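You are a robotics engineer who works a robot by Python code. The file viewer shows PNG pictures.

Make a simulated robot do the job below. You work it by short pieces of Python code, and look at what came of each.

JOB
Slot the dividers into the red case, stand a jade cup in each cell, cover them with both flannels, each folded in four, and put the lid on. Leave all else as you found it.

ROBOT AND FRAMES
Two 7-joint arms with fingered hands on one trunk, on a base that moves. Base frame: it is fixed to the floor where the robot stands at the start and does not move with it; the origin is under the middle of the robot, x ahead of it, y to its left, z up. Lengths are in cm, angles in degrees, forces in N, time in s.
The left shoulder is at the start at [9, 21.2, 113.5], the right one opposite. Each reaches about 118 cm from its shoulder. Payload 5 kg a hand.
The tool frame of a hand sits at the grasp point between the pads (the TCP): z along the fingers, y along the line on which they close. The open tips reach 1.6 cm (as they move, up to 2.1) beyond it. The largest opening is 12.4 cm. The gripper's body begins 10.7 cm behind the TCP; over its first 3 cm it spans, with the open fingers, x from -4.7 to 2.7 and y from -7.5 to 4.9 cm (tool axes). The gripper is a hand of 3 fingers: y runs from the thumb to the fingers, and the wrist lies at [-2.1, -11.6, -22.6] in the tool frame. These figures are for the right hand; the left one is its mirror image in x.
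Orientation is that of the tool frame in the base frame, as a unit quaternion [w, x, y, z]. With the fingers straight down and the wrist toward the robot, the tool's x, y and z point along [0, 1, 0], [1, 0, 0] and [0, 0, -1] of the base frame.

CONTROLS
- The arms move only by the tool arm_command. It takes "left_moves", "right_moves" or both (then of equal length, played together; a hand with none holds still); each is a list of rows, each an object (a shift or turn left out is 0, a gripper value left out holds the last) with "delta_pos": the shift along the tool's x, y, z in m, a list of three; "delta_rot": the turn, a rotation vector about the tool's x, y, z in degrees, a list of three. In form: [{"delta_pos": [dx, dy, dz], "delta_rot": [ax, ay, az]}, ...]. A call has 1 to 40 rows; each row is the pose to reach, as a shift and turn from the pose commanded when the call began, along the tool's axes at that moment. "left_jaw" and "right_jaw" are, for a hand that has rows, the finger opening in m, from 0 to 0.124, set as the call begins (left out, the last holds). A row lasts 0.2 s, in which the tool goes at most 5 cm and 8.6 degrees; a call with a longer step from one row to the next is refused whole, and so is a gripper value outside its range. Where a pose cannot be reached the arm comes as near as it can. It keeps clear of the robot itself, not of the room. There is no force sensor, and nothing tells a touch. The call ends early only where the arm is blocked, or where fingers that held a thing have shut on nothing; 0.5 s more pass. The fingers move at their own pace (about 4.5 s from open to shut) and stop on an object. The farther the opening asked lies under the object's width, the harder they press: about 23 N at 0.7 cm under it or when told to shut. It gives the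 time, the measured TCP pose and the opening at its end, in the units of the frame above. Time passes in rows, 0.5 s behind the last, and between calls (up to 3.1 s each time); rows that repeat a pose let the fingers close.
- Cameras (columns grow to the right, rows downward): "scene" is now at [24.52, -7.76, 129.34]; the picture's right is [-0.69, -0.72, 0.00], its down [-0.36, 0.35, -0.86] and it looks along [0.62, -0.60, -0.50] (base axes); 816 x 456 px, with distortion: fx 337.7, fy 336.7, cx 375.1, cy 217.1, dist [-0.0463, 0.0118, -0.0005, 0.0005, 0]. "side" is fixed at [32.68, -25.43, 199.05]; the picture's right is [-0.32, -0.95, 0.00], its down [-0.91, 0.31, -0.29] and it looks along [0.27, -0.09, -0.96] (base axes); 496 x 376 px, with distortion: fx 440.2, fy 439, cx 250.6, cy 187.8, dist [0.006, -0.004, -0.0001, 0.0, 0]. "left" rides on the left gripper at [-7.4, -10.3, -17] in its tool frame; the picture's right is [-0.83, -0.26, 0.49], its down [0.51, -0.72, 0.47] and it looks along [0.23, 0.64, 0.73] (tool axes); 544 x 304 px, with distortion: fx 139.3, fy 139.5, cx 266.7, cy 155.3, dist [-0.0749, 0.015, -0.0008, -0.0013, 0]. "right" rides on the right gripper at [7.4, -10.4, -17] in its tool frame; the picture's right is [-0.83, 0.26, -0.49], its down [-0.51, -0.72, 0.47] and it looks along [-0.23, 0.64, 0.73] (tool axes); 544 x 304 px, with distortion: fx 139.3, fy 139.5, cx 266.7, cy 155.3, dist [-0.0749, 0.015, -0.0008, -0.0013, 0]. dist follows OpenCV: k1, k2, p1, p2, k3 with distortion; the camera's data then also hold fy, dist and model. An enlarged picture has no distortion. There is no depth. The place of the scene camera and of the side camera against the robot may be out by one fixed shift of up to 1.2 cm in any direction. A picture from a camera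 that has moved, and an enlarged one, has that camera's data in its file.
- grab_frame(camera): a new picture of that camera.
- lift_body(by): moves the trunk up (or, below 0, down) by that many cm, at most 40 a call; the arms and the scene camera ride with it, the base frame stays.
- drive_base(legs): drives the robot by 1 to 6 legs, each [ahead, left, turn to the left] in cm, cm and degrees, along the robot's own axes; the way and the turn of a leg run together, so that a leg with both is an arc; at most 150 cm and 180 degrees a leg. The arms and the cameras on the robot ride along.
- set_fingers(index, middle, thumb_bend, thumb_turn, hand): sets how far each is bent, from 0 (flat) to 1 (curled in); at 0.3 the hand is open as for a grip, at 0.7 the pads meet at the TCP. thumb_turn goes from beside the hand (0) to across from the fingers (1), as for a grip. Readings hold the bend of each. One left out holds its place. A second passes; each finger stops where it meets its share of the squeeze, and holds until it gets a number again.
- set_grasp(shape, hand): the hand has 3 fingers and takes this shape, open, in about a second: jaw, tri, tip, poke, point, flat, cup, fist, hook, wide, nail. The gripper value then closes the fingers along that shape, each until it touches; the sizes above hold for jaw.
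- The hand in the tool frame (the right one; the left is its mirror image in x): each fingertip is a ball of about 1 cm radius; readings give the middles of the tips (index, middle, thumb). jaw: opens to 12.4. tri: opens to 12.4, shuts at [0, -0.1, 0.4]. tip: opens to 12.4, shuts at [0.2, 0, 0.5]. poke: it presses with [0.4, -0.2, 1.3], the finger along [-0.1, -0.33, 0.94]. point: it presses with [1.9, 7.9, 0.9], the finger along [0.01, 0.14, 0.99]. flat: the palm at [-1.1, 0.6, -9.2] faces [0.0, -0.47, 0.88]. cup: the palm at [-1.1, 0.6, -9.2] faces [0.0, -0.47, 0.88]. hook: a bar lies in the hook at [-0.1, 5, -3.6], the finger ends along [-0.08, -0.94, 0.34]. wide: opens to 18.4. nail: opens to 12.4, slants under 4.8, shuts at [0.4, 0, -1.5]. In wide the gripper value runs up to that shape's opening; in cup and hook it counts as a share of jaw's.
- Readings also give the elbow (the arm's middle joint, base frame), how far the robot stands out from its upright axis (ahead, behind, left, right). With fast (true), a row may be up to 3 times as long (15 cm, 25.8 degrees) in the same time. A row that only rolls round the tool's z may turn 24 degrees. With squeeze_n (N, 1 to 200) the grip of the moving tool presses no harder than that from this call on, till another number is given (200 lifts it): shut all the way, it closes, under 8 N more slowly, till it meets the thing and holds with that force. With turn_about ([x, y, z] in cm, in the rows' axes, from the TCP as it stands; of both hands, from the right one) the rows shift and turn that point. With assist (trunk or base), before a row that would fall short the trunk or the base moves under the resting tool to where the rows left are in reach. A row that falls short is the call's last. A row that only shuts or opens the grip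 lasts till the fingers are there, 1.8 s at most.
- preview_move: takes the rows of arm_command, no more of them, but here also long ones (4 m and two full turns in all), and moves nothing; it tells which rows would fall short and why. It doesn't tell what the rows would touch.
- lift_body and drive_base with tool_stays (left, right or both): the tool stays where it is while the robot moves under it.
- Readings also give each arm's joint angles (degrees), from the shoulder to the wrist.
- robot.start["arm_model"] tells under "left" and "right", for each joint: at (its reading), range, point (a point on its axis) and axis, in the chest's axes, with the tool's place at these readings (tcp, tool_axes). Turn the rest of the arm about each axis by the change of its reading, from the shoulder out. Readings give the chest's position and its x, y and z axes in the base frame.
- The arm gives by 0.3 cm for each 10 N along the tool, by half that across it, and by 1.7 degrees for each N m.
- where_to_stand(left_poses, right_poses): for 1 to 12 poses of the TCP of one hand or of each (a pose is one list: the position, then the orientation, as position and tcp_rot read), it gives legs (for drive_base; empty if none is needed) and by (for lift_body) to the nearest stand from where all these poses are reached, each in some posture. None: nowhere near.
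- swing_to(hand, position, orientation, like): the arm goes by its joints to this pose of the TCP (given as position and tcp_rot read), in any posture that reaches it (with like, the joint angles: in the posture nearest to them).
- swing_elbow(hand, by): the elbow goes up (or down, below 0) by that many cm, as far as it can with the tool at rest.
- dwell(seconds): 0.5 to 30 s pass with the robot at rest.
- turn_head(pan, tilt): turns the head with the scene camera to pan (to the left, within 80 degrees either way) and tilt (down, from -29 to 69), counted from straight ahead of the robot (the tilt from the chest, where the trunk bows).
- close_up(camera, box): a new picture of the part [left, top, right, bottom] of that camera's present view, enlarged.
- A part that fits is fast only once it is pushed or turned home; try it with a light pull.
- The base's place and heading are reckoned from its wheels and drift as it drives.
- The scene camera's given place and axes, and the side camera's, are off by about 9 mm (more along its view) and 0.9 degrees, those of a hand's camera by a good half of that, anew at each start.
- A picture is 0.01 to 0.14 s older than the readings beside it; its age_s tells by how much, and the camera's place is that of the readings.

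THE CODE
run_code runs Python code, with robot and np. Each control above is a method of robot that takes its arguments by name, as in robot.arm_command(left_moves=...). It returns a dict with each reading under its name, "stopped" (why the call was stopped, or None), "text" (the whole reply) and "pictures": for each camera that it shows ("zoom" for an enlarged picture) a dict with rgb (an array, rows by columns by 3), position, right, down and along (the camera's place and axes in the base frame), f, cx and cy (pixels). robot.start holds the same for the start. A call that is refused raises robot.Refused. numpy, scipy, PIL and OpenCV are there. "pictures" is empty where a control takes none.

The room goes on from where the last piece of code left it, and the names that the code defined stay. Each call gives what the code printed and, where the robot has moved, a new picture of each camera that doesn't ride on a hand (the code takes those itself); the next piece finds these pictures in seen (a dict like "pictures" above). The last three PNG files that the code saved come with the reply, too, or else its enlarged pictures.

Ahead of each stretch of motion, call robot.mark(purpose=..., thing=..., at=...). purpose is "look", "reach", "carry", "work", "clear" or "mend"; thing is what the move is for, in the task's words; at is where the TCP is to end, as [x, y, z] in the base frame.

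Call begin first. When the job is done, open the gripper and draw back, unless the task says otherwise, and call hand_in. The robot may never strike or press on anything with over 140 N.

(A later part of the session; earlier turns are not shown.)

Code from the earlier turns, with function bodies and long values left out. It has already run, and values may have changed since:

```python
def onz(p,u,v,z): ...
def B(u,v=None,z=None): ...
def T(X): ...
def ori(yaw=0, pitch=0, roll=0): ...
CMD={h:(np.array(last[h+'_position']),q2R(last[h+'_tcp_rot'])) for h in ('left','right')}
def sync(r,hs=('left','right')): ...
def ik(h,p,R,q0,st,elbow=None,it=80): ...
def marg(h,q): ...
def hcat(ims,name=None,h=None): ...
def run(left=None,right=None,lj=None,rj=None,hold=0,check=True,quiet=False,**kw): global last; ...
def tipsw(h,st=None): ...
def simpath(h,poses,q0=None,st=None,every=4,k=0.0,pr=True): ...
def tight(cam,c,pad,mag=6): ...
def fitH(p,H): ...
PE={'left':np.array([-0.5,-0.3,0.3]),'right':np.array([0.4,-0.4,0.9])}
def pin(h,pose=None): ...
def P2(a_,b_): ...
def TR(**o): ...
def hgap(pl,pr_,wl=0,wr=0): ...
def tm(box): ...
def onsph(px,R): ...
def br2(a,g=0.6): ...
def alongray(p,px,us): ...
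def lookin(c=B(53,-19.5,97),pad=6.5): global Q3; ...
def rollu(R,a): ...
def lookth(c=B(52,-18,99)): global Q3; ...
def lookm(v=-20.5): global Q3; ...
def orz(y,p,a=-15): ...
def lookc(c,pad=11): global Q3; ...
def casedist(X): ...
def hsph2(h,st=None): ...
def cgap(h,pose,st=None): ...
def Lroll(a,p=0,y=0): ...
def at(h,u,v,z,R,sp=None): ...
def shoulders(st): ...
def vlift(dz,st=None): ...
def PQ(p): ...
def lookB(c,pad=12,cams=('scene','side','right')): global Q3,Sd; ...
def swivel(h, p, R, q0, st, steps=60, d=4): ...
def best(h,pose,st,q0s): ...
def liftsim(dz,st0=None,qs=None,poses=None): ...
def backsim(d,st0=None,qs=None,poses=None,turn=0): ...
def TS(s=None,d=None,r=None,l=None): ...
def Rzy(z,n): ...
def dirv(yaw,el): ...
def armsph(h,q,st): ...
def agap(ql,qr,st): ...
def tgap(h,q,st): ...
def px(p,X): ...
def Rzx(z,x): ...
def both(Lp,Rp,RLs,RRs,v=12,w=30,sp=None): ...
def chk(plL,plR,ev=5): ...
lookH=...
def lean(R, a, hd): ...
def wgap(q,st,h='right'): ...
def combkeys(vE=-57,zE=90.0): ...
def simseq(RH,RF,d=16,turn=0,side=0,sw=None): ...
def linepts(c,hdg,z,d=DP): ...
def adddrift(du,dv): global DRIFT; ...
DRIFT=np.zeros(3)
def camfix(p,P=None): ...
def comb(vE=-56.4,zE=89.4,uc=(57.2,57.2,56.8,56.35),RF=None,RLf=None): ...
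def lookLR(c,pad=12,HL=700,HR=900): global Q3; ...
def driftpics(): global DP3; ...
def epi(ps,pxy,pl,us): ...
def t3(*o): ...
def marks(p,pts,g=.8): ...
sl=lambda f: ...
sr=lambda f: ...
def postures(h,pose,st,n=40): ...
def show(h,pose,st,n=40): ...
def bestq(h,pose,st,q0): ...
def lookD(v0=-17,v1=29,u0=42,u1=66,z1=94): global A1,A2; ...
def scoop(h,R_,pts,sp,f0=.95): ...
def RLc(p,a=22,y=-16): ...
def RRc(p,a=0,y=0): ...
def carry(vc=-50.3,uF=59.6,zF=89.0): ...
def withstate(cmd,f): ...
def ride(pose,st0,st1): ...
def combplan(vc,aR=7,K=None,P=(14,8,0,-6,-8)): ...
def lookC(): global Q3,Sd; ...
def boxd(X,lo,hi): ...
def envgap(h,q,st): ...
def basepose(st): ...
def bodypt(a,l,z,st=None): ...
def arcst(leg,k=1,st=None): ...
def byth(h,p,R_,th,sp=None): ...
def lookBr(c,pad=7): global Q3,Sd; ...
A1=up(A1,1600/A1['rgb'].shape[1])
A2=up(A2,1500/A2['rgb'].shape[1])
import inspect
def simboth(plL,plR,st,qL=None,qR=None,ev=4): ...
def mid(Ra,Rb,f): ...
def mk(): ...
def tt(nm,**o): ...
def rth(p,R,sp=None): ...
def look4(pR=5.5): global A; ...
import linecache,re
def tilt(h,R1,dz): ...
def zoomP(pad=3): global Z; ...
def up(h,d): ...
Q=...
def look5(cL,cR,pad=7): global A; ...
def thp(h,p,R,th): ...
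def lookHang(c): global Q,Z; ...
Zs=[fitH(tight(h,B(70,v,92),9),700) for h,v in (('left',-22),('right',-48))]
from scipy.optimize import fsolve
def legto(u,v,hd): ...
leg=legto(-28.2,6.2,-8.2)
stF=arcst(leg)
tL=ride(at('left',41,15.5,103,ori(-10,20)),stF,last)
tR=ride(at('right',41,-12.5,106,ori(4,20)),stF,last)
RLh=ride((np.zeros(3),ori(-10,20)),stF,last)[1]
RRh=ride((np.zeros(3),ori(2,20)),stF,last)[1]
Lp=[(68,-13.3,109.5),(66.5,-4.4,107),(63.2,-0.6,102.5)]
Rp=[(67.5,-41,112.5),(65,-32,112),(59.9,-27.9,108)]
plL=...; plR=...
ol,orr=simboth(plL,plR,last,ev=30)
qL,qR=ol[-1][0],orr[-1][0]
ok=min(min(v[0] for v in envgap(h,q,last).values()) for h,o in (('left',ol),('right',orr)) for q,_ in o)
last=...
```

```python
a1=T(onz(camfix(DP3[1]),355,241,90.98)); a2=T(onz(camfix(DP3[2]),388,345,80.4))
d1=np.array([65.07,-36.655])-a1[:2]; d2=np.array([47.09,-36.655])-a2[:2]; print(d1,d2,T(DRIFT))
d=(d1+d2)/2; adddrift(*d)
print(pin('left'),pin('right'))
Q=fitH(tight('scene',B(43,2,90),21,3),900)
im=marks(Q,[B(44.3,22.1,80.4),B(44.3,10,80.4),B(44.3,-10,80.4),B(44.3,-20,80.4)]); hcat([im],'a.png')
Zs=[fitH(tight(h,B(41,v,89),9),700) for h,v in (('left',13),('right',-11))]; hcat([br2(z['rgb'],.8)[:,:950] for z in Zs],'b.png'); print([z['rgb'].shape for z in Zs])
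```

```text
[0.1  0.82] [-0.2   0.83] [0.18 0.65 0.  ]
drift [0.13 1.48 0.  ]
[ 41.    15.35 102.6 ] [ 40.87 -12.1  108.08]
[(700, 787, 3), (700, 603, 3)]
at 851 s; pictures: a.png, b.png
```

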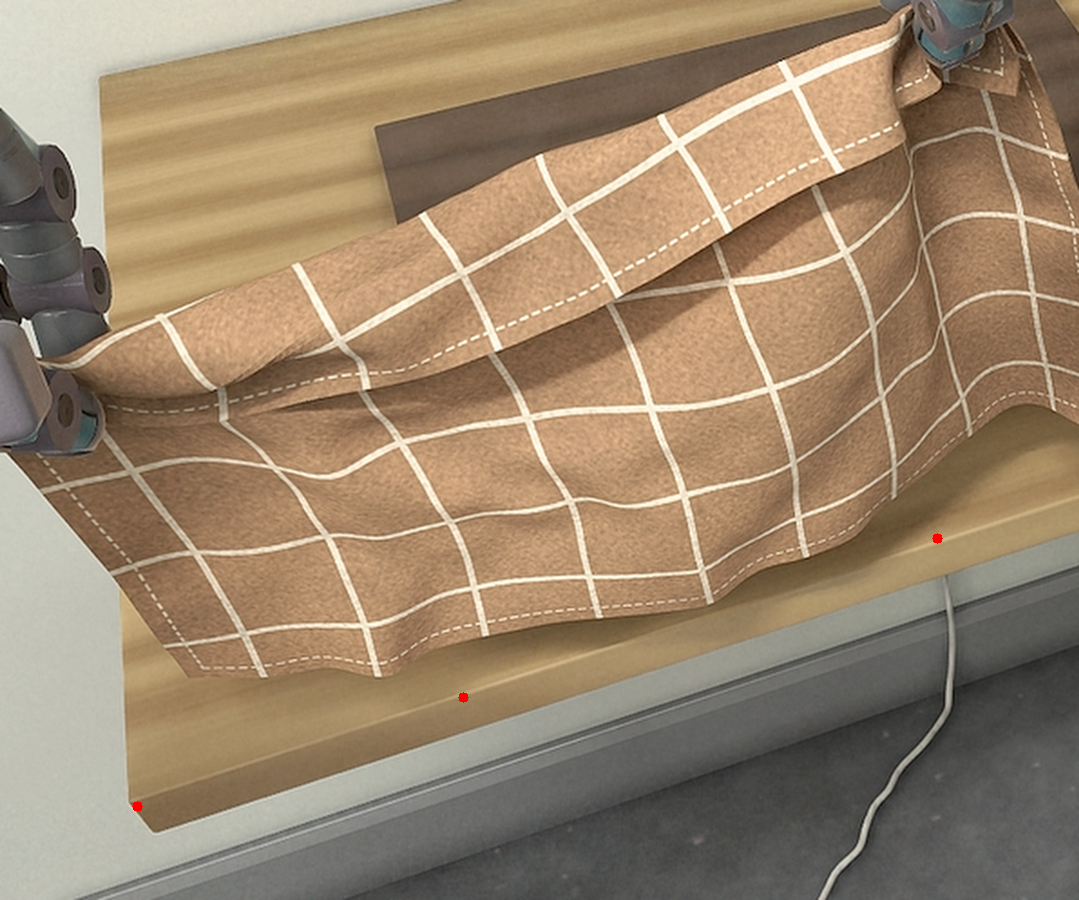

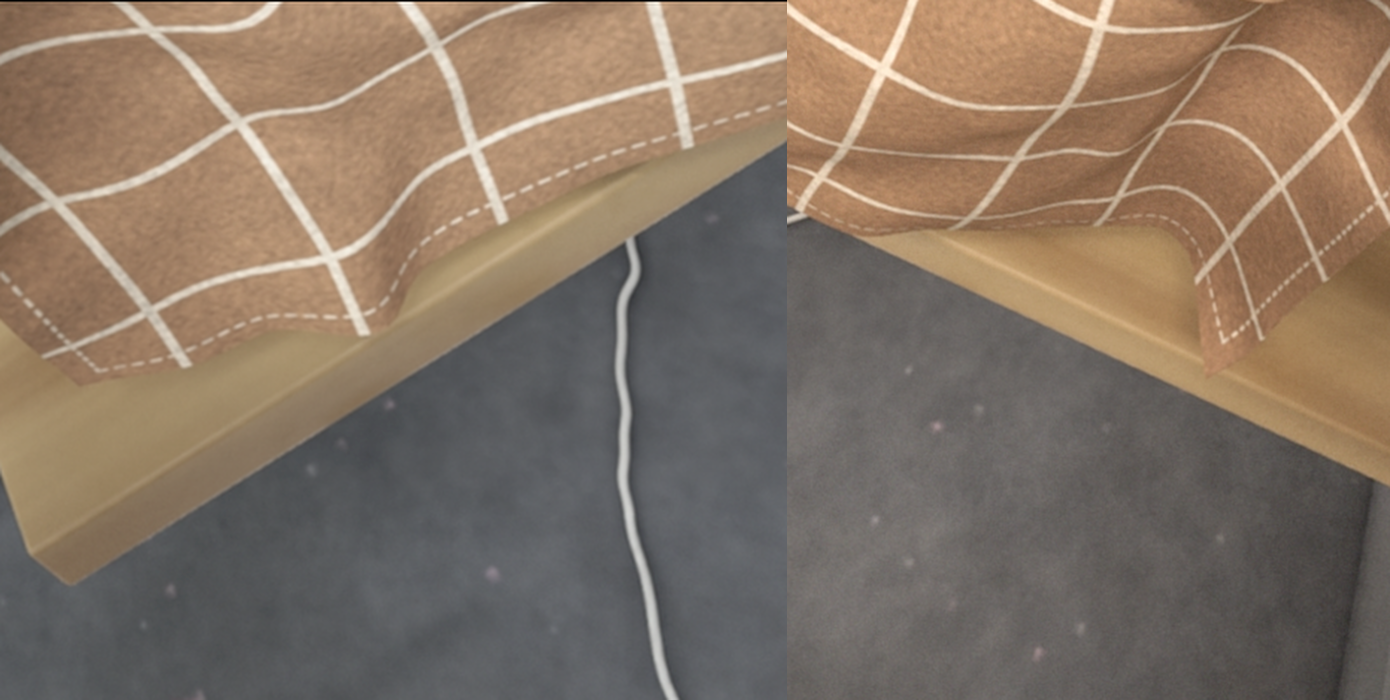

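```python
for nm,s,l,k in (('cL',(191,676),(80,385),0),('L1',(264,676),(187,366),0),('L2',(378,676),(364,335),0),('L3',(486,635),(503,223),0),('L4',(599,617),(687,147),0),('L6',(806,557),(13,210),1),('L7',(894,497),(174,227),1),('L8',(969,436),(311,224),1),('L9',(1054,411),(411,281),1),('table corner',(130,800),(30,553),0)):
    print(nm,*t3((Q,s),(Zs[k],l)))
```

```text
cL [42.7 18.1 87.8] [0.75, 0.75]
L1 [42.6 16.1 86.6] [0.73, 0.73]
L2 [42.  12.6 85.2] [0.71, 0.71]
L3 [43.   8.6 84.3] [0.67, 0.67]
L4 [42.4  4.4 83.8] [0.61, 0.61]
L6 [39.5 -3.2 87.6] [0.72, 0.72]
L7 [40.9 -7.2 87.6] [0.69, 0.69]
L8 [ 42.7 -10.9  87.6] [0.74, 0.74]
L9 [ 42.6 -14.6  87.3] [0.75, 0.75]
table corner [43.2 22.4 82.2] [0.7, 0.7]
at 851 s; pictures: none, as the robot has not moved
```

```python
print('scene',T(onz(camfix(Q),130,800,80.4)).round(1),'left',T(onz(camfix(Zs[0]),30,553,80.4)).round(1),T(onz(camfix(Zs[0]),530,228,80.4)).round(1),'right',T(onz(camfix(Zs[1]),935-787,232,80.4)).round(1),T(onz(camfix(Zs[1]),1389-787,443,80.4)).round(1))
print({k:(v if not hasattr(v,'shape') else v.shape) for k,v in Q.items() if k not in ('rgb',)}.keys(),Q.get('drift'),Zs[0].get('drift'),DRIFT)
r0=robot.grab_frame(camera='scene'); print(r0.keys()); print(r0['pictures']['scene']['position'],Q['position'])
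Q=fitH(tight('scene',B(43,2,90),21,3),900); im=marks(Q,[B(44.3,22.1,80.4),B(44.3,10,80.4),B(44.3,-10,80.4),*tipsw('left'),*tipsw('right')]); hcat([im],'a.png')
for _ in range(3): robot.grab_frame(camera='side')
Sd=fitH(tight('side',B(43,2,95),21,4),900); hcat([marks(Sd,[B(44.3,22.1,80.4),B(44.3,10,80.4),B(44.3,-10,80.4),*tipsw('left'),*tipsw('right')])],'b.png')
```

```text
scene [44.7 22.3 80.4] left [44.2 23.7 80.4] [44.2  8.3 80.4] right [44.  -6.5 80.4] [ 43.8 -24.8  80.4]
dict_keys(['position', 'right', 'down', 'along', 'f', 'cx', 'cy', 'cam', 'view', 'stand', 'st']) None None [0.44 1.42 0.  ]
dict_keys(['stopped', 'text', 'taken', 'pictures'])
[ -7.07   1.4  139.35] [ -7.07   1.4  139.35]
at 851 s; pictures: a.png, b.png
```

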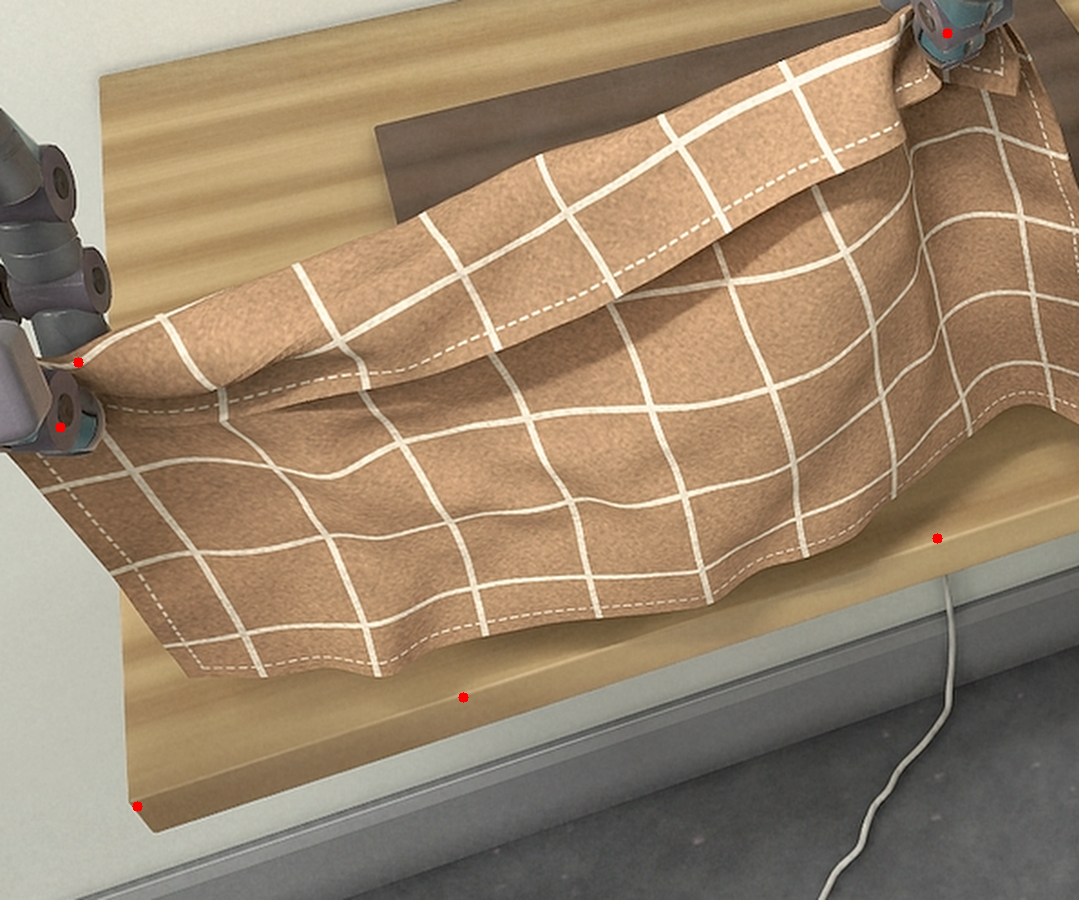

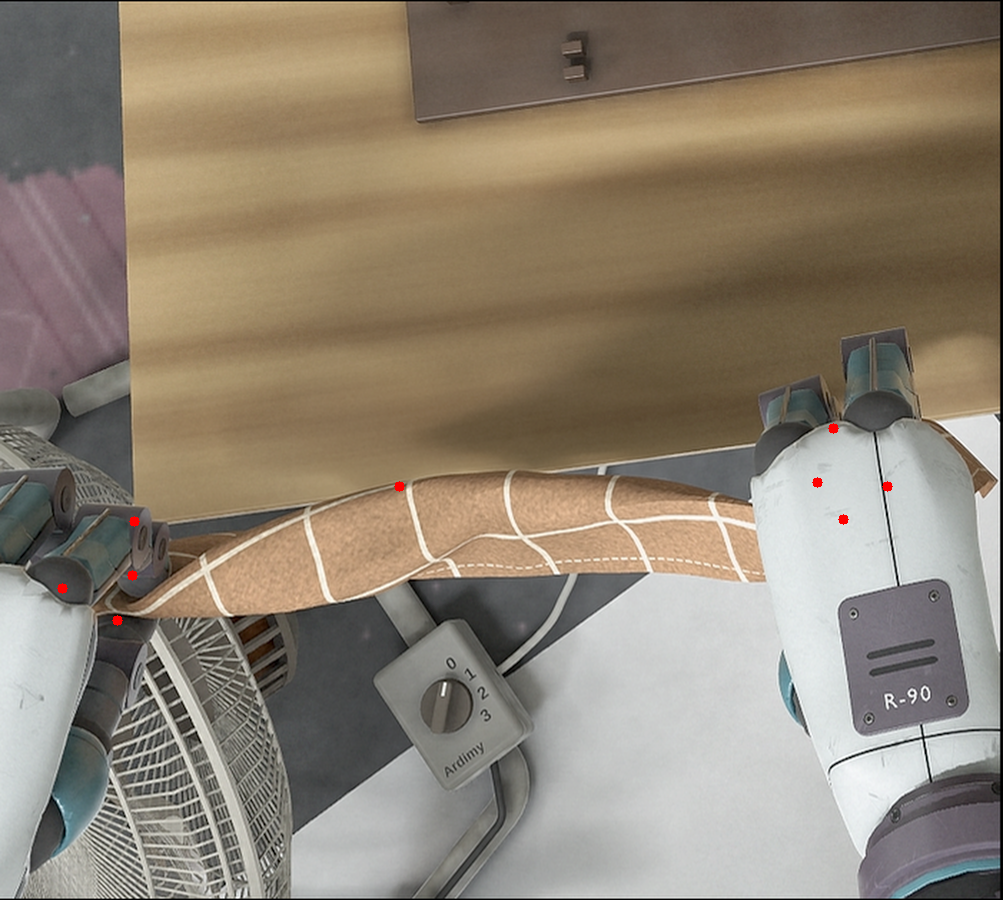

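```python
Lp=[(39.5,15.2,96),(39.8,15.2,90.5),(45,15,89.5),(50,14.8,86),(52.6,14.7,83.6)]
Rp=[(39.5,-12.2,101.5),(39.8,-12.2,96.3),(47.5,-12.3,95),(55,-12.3,89.5),(58.3,-12.3,84.5)]
RLs=[ori(-10,20),ori(-10,20),ori(-6,14),ori(0,6),ori(2,0)]; RRs=[ori(2,20),ori(2,20),ori(4,14),ori(8,6),ori(10,0)]
plL,plR=both(Lp,Rp,RLs,RRs,sp=[9,9,9,8,6],w=25); print(len(plL))
chk(plL,plR,7)
qL=simpath('left',plL,pr=False)[-1][0]; qR=simpath('right',plR,pr=False)[-1][0]
for dz in (0,-7):
    st=vlift(dz); print('dz',dz); q_={'left':qL,'right':qR}
    for nm,PL,PR in (('up',at('left',46,16,90,ori(-3,30)),at('right',48,-14,91,ori(8,30))),('pre',at('left',38,17,84,ori(-4,62)),at('right',38,-15,84,ori(8,62))),('scoop',at('left',43.5,17,79.8,ori(-4,70)),at('right',43.5,-15,79.8,ori(8,70))),('hang',at('left',41.8,25.2,101,ori(-12,15,-5)),at('right',41.8,-8.4,101,orz(5,20,0))),('comb',at('left',63,25.2,91,ori(-12,10,-5)),at('right',63,-8.4,91,orz(5,20,0))),('fold',at('left',49,24.1,83,ori(-14,30,-5)),at('right',49,-9.3,83,orz(5,30,0)))):
        o=[]
        for h,P_ in (('left',PL),('right',PR)):
            q,e,a_,P=ik(h,*P_,q_[h],st,it=60); q_[h]=q; o.append((q.round().astype(int).tolist(),round(marg(h,q)),float(round(e,1)),T(P[3]).round().tolist()))
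        print(nm,o)
```

```text
25
   6 [40. 14. 93.] [ 59  54 -49 133  12 -75  63] m 11 e 0.0 elb [  5.  60. 102.] wr [ 22.  19. 110.]
   13 [46. 14. 90.] [ 64  47 -50 119  18 -78  60] m 25 e 0.0 elb [ 10.  55. 100.] wr [ 30.  17. 109.]
   20 [52. 13. 85.] [ 68  40 -50 106  24 -81  58] m 34 e 0.0 elb [ 13.  50. 100.] wr [ 39.  15. 107.]
   24 [53. 13. 84.] [ 69  39 -50 102  26 -81  56] m 34 e 0.0 elb [ 14.  49. 100.] wr [ 41.  15. 107.]
   6 [ 40. -14.  99.] [ 57  34 -34 128  17 -82  39] m 16 e 0.0 elb [ -5. -44.  93.] wr [ 21. -17. 116.]
   13 [ 50. -14.  95.] [ 66  28 -37 108  25 -78  31] m 36 e 0.0 elb [  2. -41.  95.] wr [ 34. -18. 115.]
   20 [ 57. -14.  88.] [ 72  22 -40  87  32 -73  20] m 42 e 0.0 elb [  7. -37.  97.] wr [ 45. -18. 110.]
   24 [ 59. -14.  86.] [ 73  20 -41  81  33 -72  17] m 43 e 0.0 elb [  8. -36.  97.] wr [ 48. -18. 108.]
n 25 dist [28.0, 28.0, 27.9, 28.0, 28.0, 28.0, 28.0, 27.9, 27.8, 27.8, 27.7, 27.6, 27.6]
agap (9.8, (8, 8)) tab 3.7 2.5 case (19.9, 17, 45.4)
every row is in reach
left fingertips at the last pose, as now bent (base frame): [[55.0, 1.1, 84.2], [54.9, 3.5, 84.6], [53.2, 2.0, 83.9]]
right fingertips at the last pose, as now bent (base frame): [[55.0, -25.1, 85.5], [54.4, -27.5, 85.9], [53.3, -25.8, 85
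dz 0
up [([57, 50, -51, 125, -6, -71, 70], 19, 0.0, [5.0, 57.0, 99.0]), ([51, 34, -33, 114, 13, -54, 33], 30, 0.0, [-8.0, -44.0, 90.0])]
pre [([34, 49, -55, 120, -70, -64, 102], 24, 0.0, [-7.0, 59.0, 93.0]), ([16, 18, -12, 114, -28, -2, 43], 30, 0.0, [-31.0, -29.0, 80.0])]
scoop [([37, 43, -56, 105, -83, -63, 116], 39, 0.0, [-5.0, 55.0, 90.0]), ([21, 6, -5, 99, -32, 17, 39], 29, 0.0, [-26.0, -20.0, 78.0])]
hang [([71, 72, -48, 130, 41, -61, 58], 14, 0.0, [2.0, 68.0, 115.0]), ([63, 29, -36, 125, 18, -84, 37], 19, 0.0, [-0.0, -41.0, 94.0])]
comb [([79, 51, -54, 91, 47, -53, 36], 53, 0.0, [13.0, 57.0, 108.0]), ([71, 19, -40, 87, 17, -60, 29], 42, 0.0, [8.0, -34.0, 95.0])]
fold [([47, 60, -43, 114, 1, -36, 68], 30, 0.0, [-1.0, 64.0, 102.0]), ([49, 27, -38, 108, -1, -51, 39], 36, 0.0, [-8.0, -39.0, 87.0])]
dz -7
up [([65, 51, -48, 130, 1, -78, 67], 14, 0.0, [8.0, 58.0, 94.0]), ([60, 34, -31, 119, 17, -62, 32], 25, 0.0, [-4.0, -44.0, 85.0])]
pre [([40, 52, -54, 129, -62, -67, 95], 15, 0.0, [-5.0, 60.0, 88.0]), ([22, 24, -14, 123, -24, -13, 43], 21, 0.0, [-29.0, -34.0, 75.0])]
scoop [([42, 47, -54, 115, -76, -63, 108], 29, 0.0, [-4.0, 57.0, 86.0]), ([24, 11, -8, 109, -30, 7, 41], 34, 0.0, [-25.0, -25.0, 72.0])]
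hang [([80, 72, -43, 132, 49, -67, 55], 12, 0.0, [3.0, 68.0, 110.0]), ([73, 28, -34, 127, 23, -93, 37], 17, 0.0, [5.0, -41.0, 90.0])]
comb [([85, 52, -50, 95, 50, -60, 34], 49, 0.0, [15.0, 57.0, 103.0]), ([78, 19, -39, 92, 20, -67, 28], 42, 0.0, [10.0, -35.0, 91.0])]
fold [([54, 64, -42, 120, 9, -41, 66], 24, 0.0, [0.0, 65.0, 99.0]), ([56, 29, -37, 115, 4, -59, 38], 29, 0.0, [-5.0, -40.0, 82.0])]
at 851 s; pictures: scene, side
```

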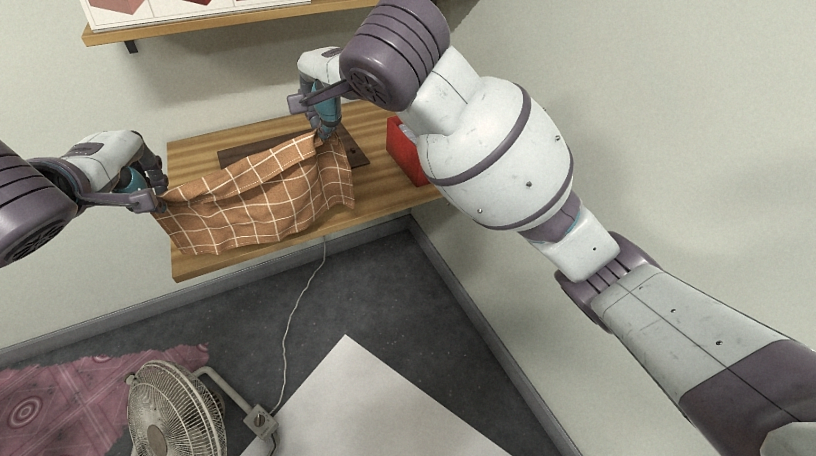

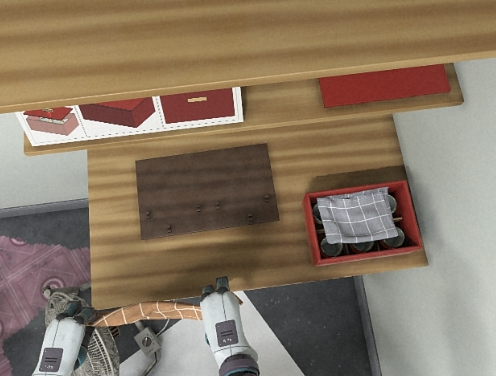

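```python
robot.mark(purpose='work',thing='brown flannel: lay it out with its hem over the table edge',at=[float(x) for x in plR[-1][0].round(1)])
run(left=plL,right=plR,hold=1)
lookD(-21,23,39,64,86)
```

```text
t 856.1 None
left T [52.95 13.3  84.27] err [ 0.15  0.02 -0.09] 0.4 open 0.59 q [ 69  39 -50 102  26 -81  57] elb [14. 49. 99.]
  tips [[-0.83, 0.56, 0.09], [1.61, 0.11, -0.3], [-0.19, -1.28, 0.38]] [0.72, 0.74, 0.69, 1.0]
right T [ 58.7  -14.22  85.54] err [ 0.09 -0.02 -0.06] 0.3 open 0.34 q [ 73  20 -40  81  33 -72  17] elb [  8. -35.  97.]
  tips [[0.94, 0.45, 0.02], [-1.45, 0.03, -0.44], [0.22, -1.21, 0.42]] [0.72, 0.74, 0.69, 1.0]
at 856 s; pictures: scene, side, a.png, b.png
```

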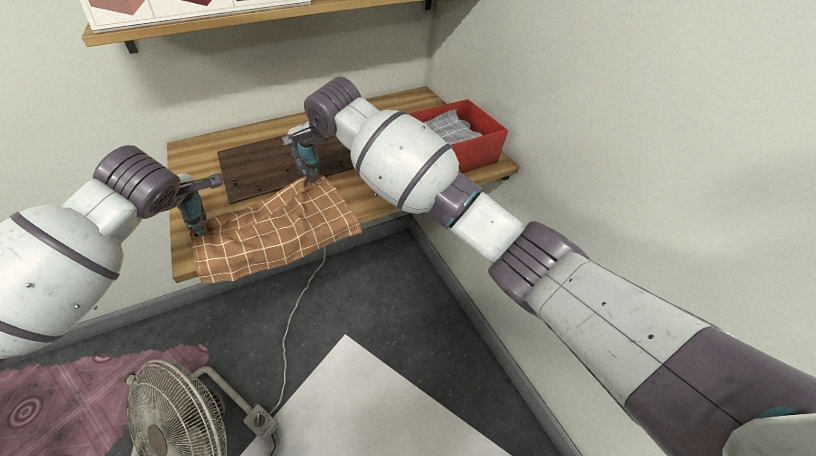

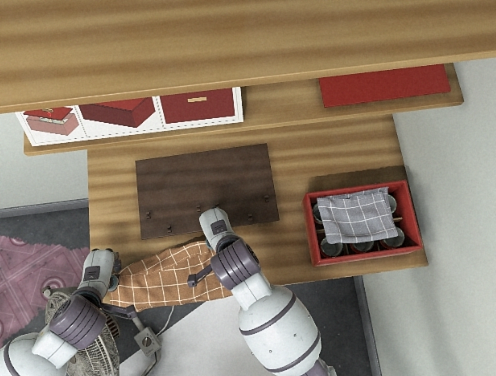

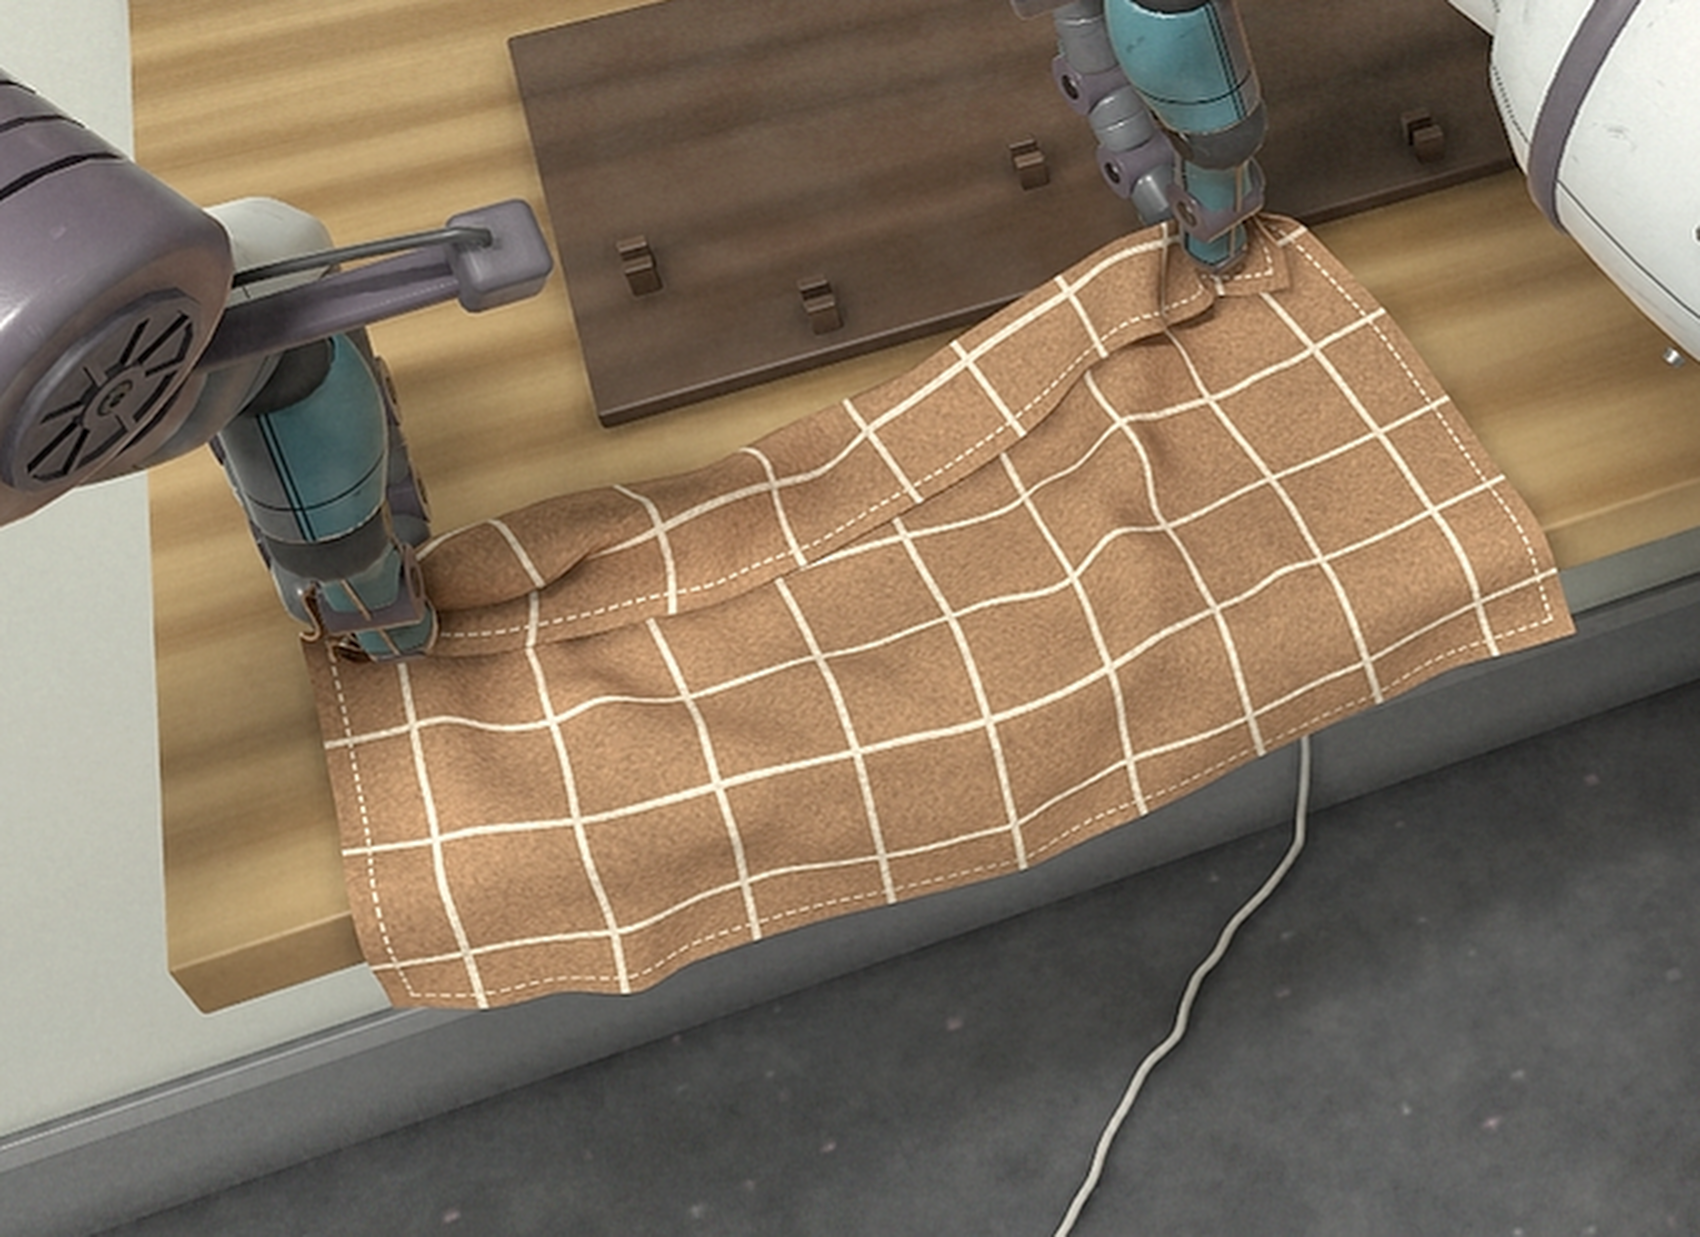

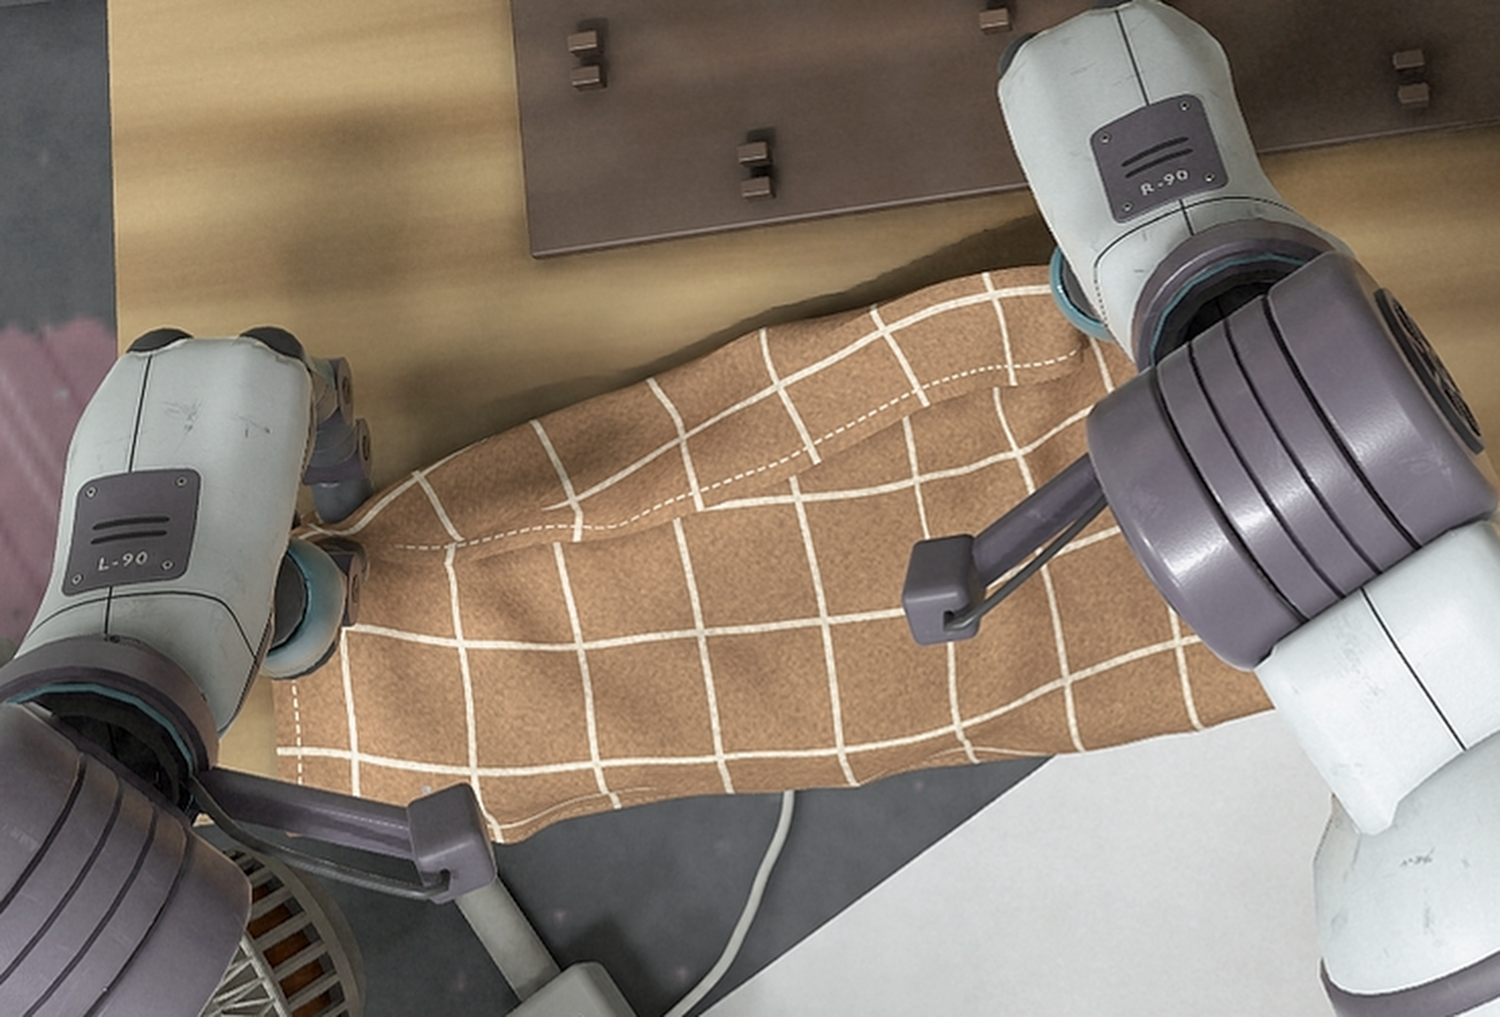

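```python
for nm,a_,b_ in (('W5 left edge',(344,853),(277,750)),('L1W5',(436,839),(354,757)),('L2W5',(577,822),(473,771)),('L4W5',(857,752),(720,758)),('L6W5',(1110,668),(958,727)),('L7W5',(1217,609),(1067,681)),('L8W5',(1322,558),(1180,643)),('L1W4',(413,724),(346,630)),('L2hem',(627,992),(501,839))):
    print(nm,P2(a_,b_),T(onz(camfix(A1),*a_,80.6)).round(1),T(onz(camfix(A2),*b_,80.6)).round(1))
for nm,a_ in (('L9W5',(1436,512)),('W5 right edge',(1503,479)),('L9W4',(1381,433)),('edge L',(170,971)),('edge mid',(350,912)),('edge R',(1545,530)),('edge R2',(1699,482))): print(nm,T(onz(camfix(A1),*a_,80.55)).round(1))
```

```text
W5 left edge (array([45.94, 17.22, 81.31]), 0.12) [46.6 17.5 80.6] [46.  17.3 80.6]
L1W5 (array([45.41, 14.82, 81.23]), 0.13) [46.  15.1 80.6] [45.4 14.9 80.6]
L2W5 (array([44.5 , 11.11, 81.04]), 0.15) [44.9 11.3 80.6] [44.5 11.1 80.6]
L4W5 (array([43.91,  3.27, 80.71]), 0.16) [44.1  3.4 80.6] [43.9  3.1 80.6]
L6W5 (array([43.9 , -4.45, 80.67]), 0.15) [44.  -4.3 80.6] [43.9 -4.6 80.6]
L7W5 (array([44.89, -8.14, 80.58]), 0.11) [44.9 -8.  80.6] [44.9 -8.2 80.6]
L8W5 (array([ 45.64, -11.9 ,  80.46]), 0.13) [ 45.6 -11.7  80.6] [ 45.6 -12.   80.6]
L1W4 (array([49.39, 14.74, 81.89]), 0.17) [50.7 15.2 80.6] [49.5 14.9 80.6]
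L2hem (array([42.49, 11.73, 75.27]), 0.17) [38.5 11.  80.6] [42.3 10.3 80.6]
L9W5 [ 45.9 -15.8  80.5]
W5 right edge [ 46.4 -18.4  80.5]
L9W4 [ 50.1 -15.5  80.5]
edge L [44.5 22.3 80.5]
edge mid [44.5 17.6 80.5]
edge R [ 43.7 -18.7  80.5]
edge R2 [ 43.6 -24.2  80.5]
at 856 s; pictures: none, as the robot has not moved
```

```python
plL,plR=both([(55.9,15.1,82.7)],[(60.4,-12.3,83.3)],[ori(0,4)],[ori(8,4)],sp=[4],w=20)
run(left=plL,right=plR)
lookD(-21,23,39,64,86)
```

```text
t 858.0 None
left T [56.13 13.68 83.34] err [ 0.09  0.   -0.12] 0.1 open 0.59 q [ 69  38 -50  98  24 -75  54] elb [14. 49. 99.]
  tips [[-0.83, 0.56, 0.09], [1.61, 0.11, -0.3], [-0.19, -1.28, 0.38]] [0.72, 0.74, 0.69, 1.0]
right T [ 60.72 -14.2   84.32] err [ 0.06  0.01 -0.08] 0.2 open 0.34 q [ 72  19 -41  79  30 -67  19] elb [  8. -35.  97.]
  tips [[0.94, 0.45, 0.02], [-1.45, 0.03, -0.44], [0.22, -1.21, 0.42]] [0.72, 0.74, 0.69, 1.0]
at 858 s; pictures: scene, side, a.png, b.png
```

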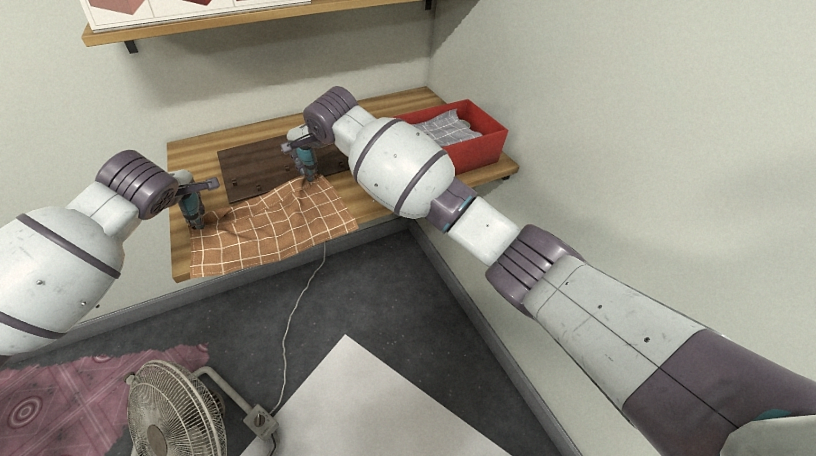

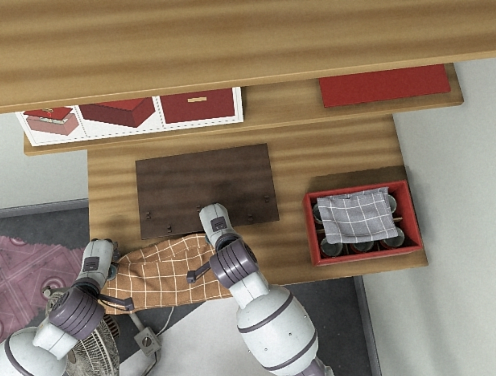

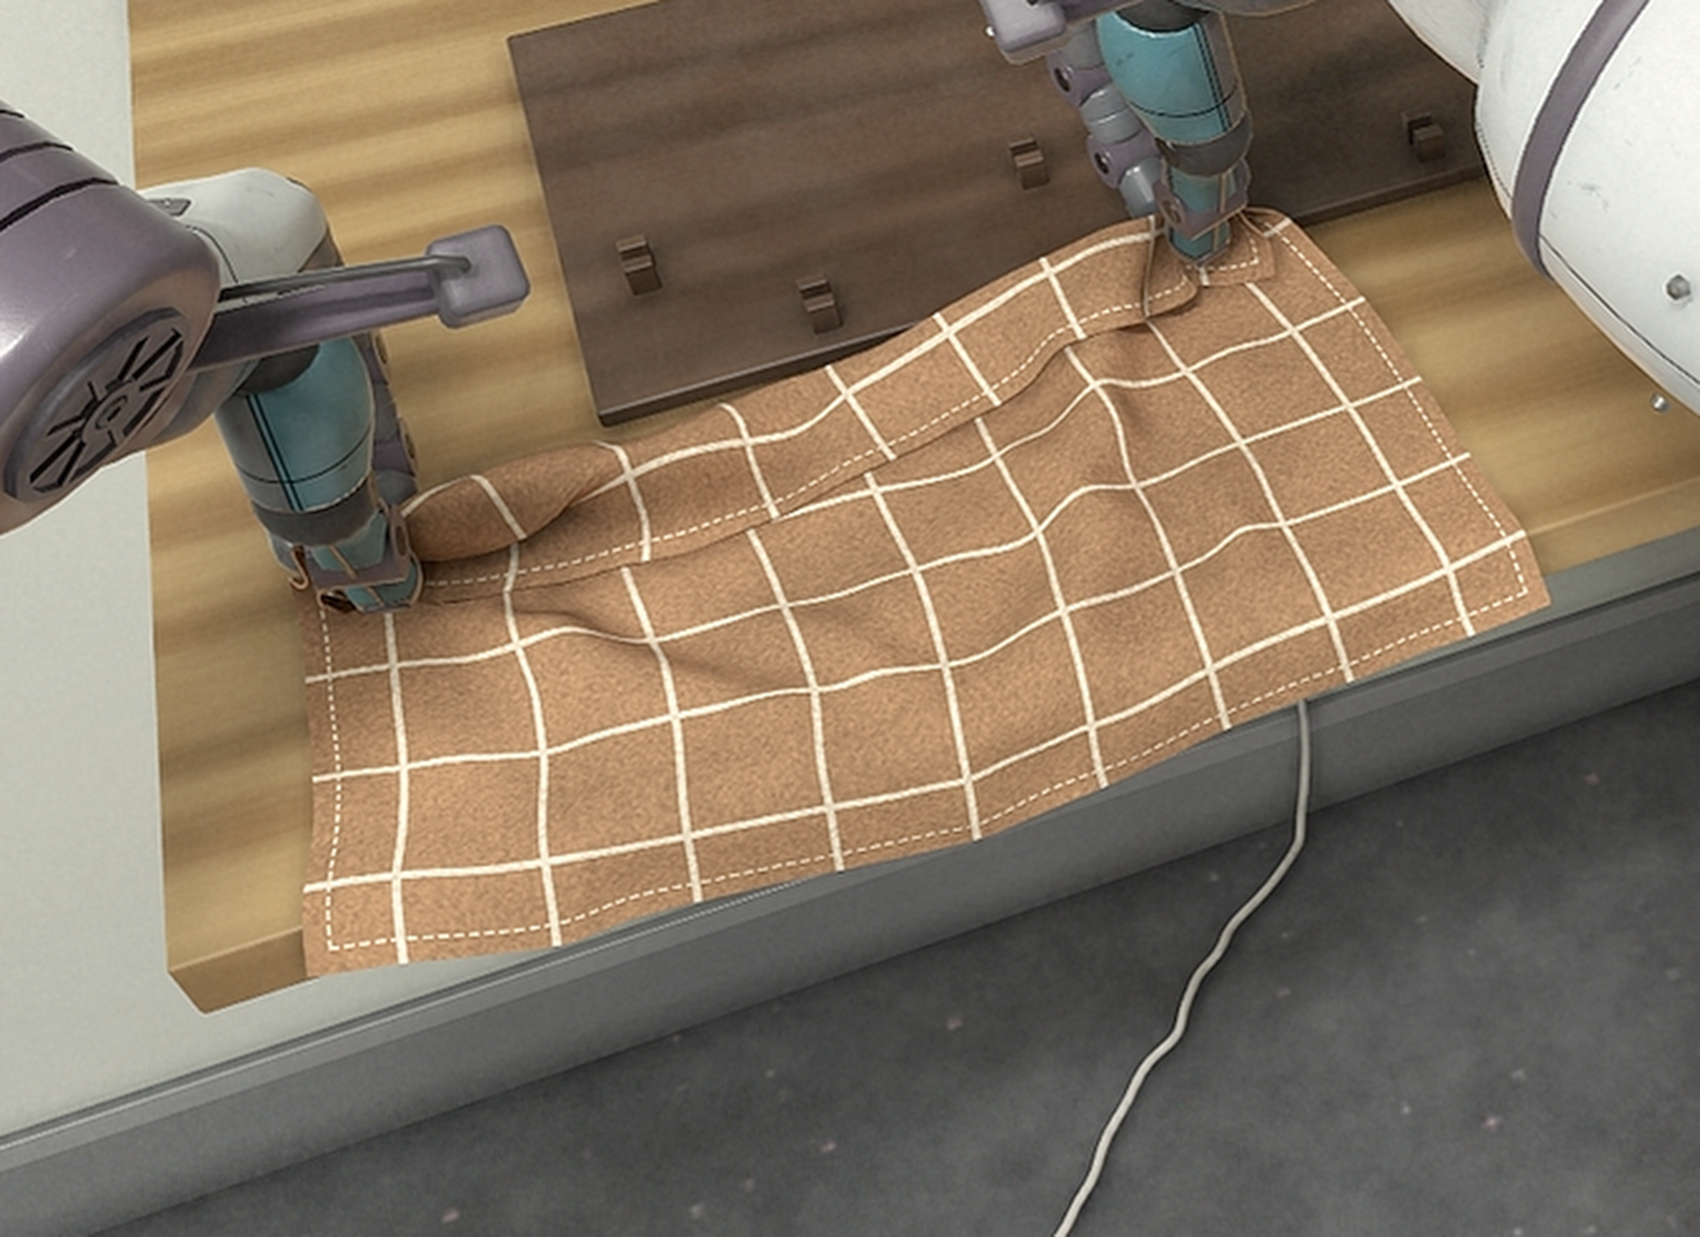

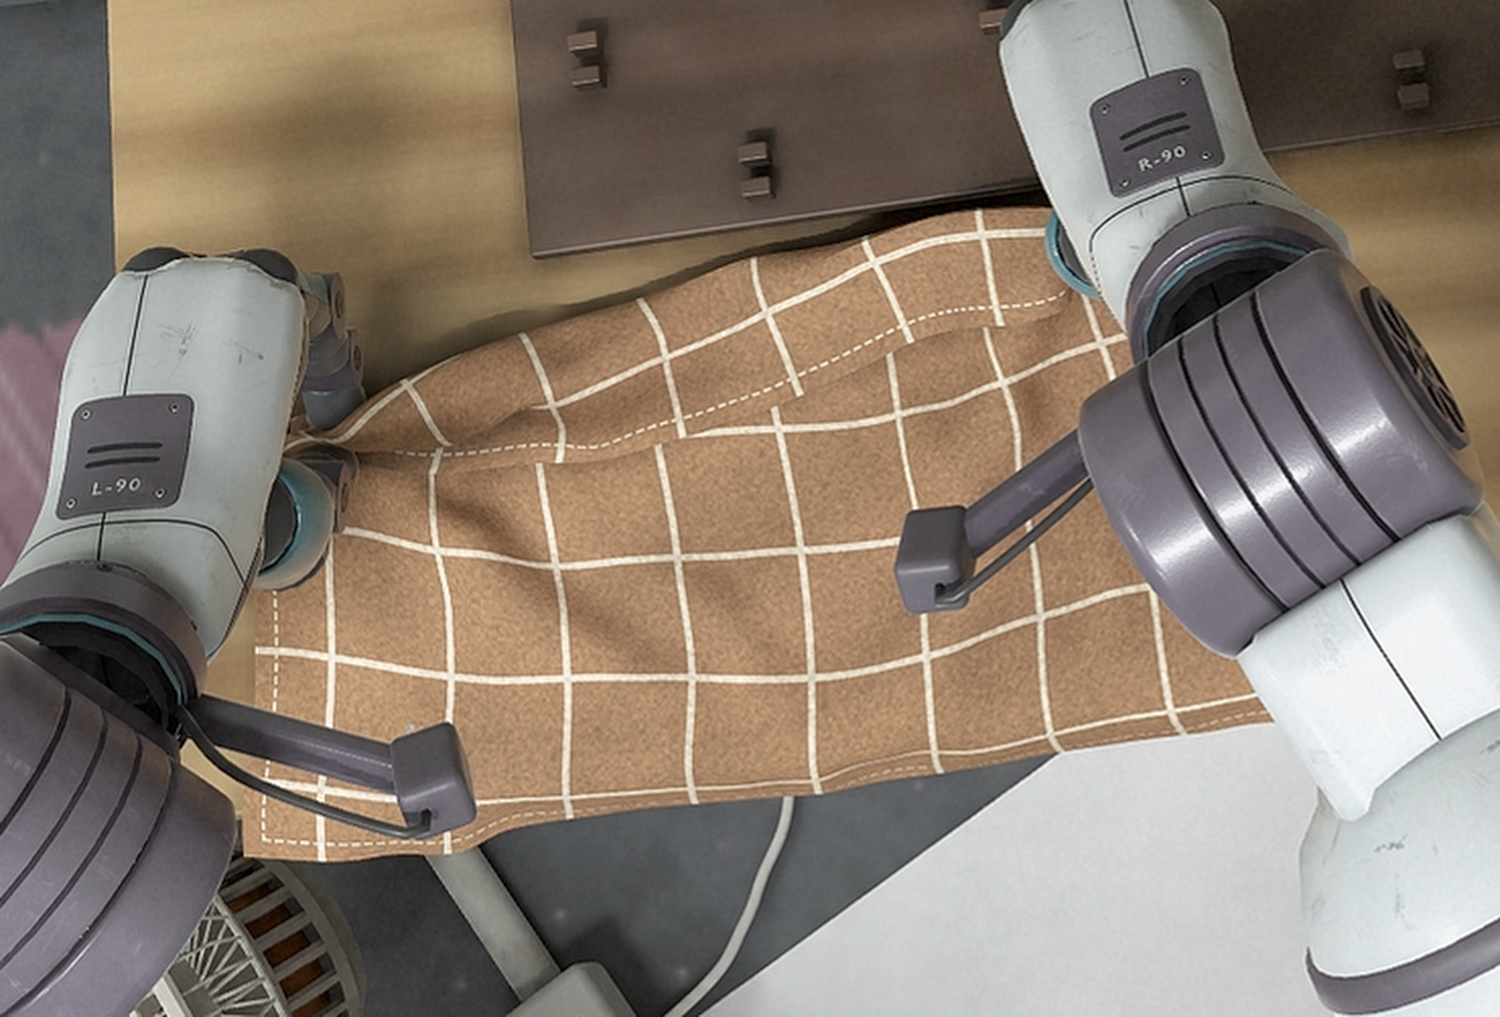

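```python
for nm,a_,b_ in (('corner L',(308,977),(244,856)),('L1hem',(403,963),(322,860)),('L2hem',(557,944),(448,853)),('L1W6',(398,877),(323,789)),('L7hem',(1227,727),(1059,751)),('L8hem',(1350,681),(1183,733)),('L8W6',(1330,620),(1171,707))): print(nm,P2(a_,b_))
for nm,a_,z in (('L9W6',(1450,570),80.4),('L9hem',(1472,634),78.3),('corner R',(1549,604),78.5)): print(nm,T(onz(camfix(A1),*a_,z)).round(1))
RCL=ori(-4,70); RCR=ori(6,70)
robot.mark(purpose='clear',thing='brown flannel',at=[float(x) for x in at('right',52,-13,89,ori(7,25))[0].round(1)])
for h in ('left','right'):
    r=robot.set_fingers(index=.62,middle=.62,thumb_bend=.62,hand=h); last=r
PE['left']=np.array([0,-0.3,0.2]);PE['right']=np.array([0,-0.3,0.2])
pl_,pr_=pin('left'),pin('right')
plL,plR=both([pl_+[-0.3,0,3.5],(48,15.8,89.5),(40,16.3,86.5),(37.6,16.3,81.5)],[pr_+[-0.3,0,3.5],(50,-14.3,90),(40,-16.2,86.5),(37.3,-16.4,81.5)],[ori(0,8),ori(-2,30),ori(-4,54),ori(-4,66)],[ori(8,8),ori(7,30),ori(6,54),ori(6,66)],sp=[6,12,12,9],w=32)
chk(plL,plR,8)
```

```text
corner L (array([42.83, 18.75, 80.32]), 0.16)
L1hem (array([42.39, 16.37, 80.07]), 0.19)
L2hem (array([42.14, 12.62, 78.94]), 0.19)
L1W6 (array([44.55, 15.91, 81.14]), 0.17)
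L7hem (array([42.86, -7.38, 77.33]), 0.12)
L8hem (array([ 42.91, -11.54,  77.42]), 0.11)
L8W6 (array([ 43.68, -11.36,  79.72]), 0.11)
L9W6 [ 43.5 -15.3  80.4]
L9hem [ 42.4 -15.5  78.3]
corner R [ 42.4 -18.2  78.5]
   7 [50. 14. 90.] [ 60  46 -50 118   0 -71  67] m 26 e 0.0 elb [ 8. 55. 98.] wr [ 30.  17. 105.]
   15 [38. 15. 83.] [ 34  47 -55 118 -73 -64 104] m 26 e 0.0 elb [-7. 57. 92.] wr [13. 19. 83.]
   17 [38. 15. 82.] [ 33  46 -56 115 -78 -65 108] m 29 e 0.0 elb [-7. 57. 91.] wr [13. 19. 80.]
   7 [ 52. -16.  90.] [ 57  30 -35 106  16 -56  30] m 38 e 0.0 elb [ -4. -41.  91.] wr [ 33. -20. 106.]
   15 [ 38. -18.  83.] [ 15  14  -9 112 -28   2  40] m 32 e 0.0 elb [-31. -26.  79.] wr [ 13. -23.  83.]
   17 [ 38. -18.  82.] [ 14  10  -7 109 -29   8  39] m 33 e 0.0 elb [-32. -23.  79.] wr [ 13. -23.  81.]
n 18 dist [27.8, 27.8, 27.9, 29.0, 30.3, 31.5, 32.5, 32.6, 32.7]
agap (10.1, (8, 8)) tab 2.6 1.6 case (18.5, 5, 41.2)
every row is in reach
left fingertips at the last pose, as now bent (base frame): [[41.2, 5.5, 83.6], [41.9, 7.7, 83.6], [39.6, 6.7, 79.5]]
right fingertips at the last pose, as now bent (base frame): [[34.4, -25.1, 83.9], [34.2, -27.4, 83.9], [32.5, -25.6, 79
at 860 s; pictures: scene, side
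```

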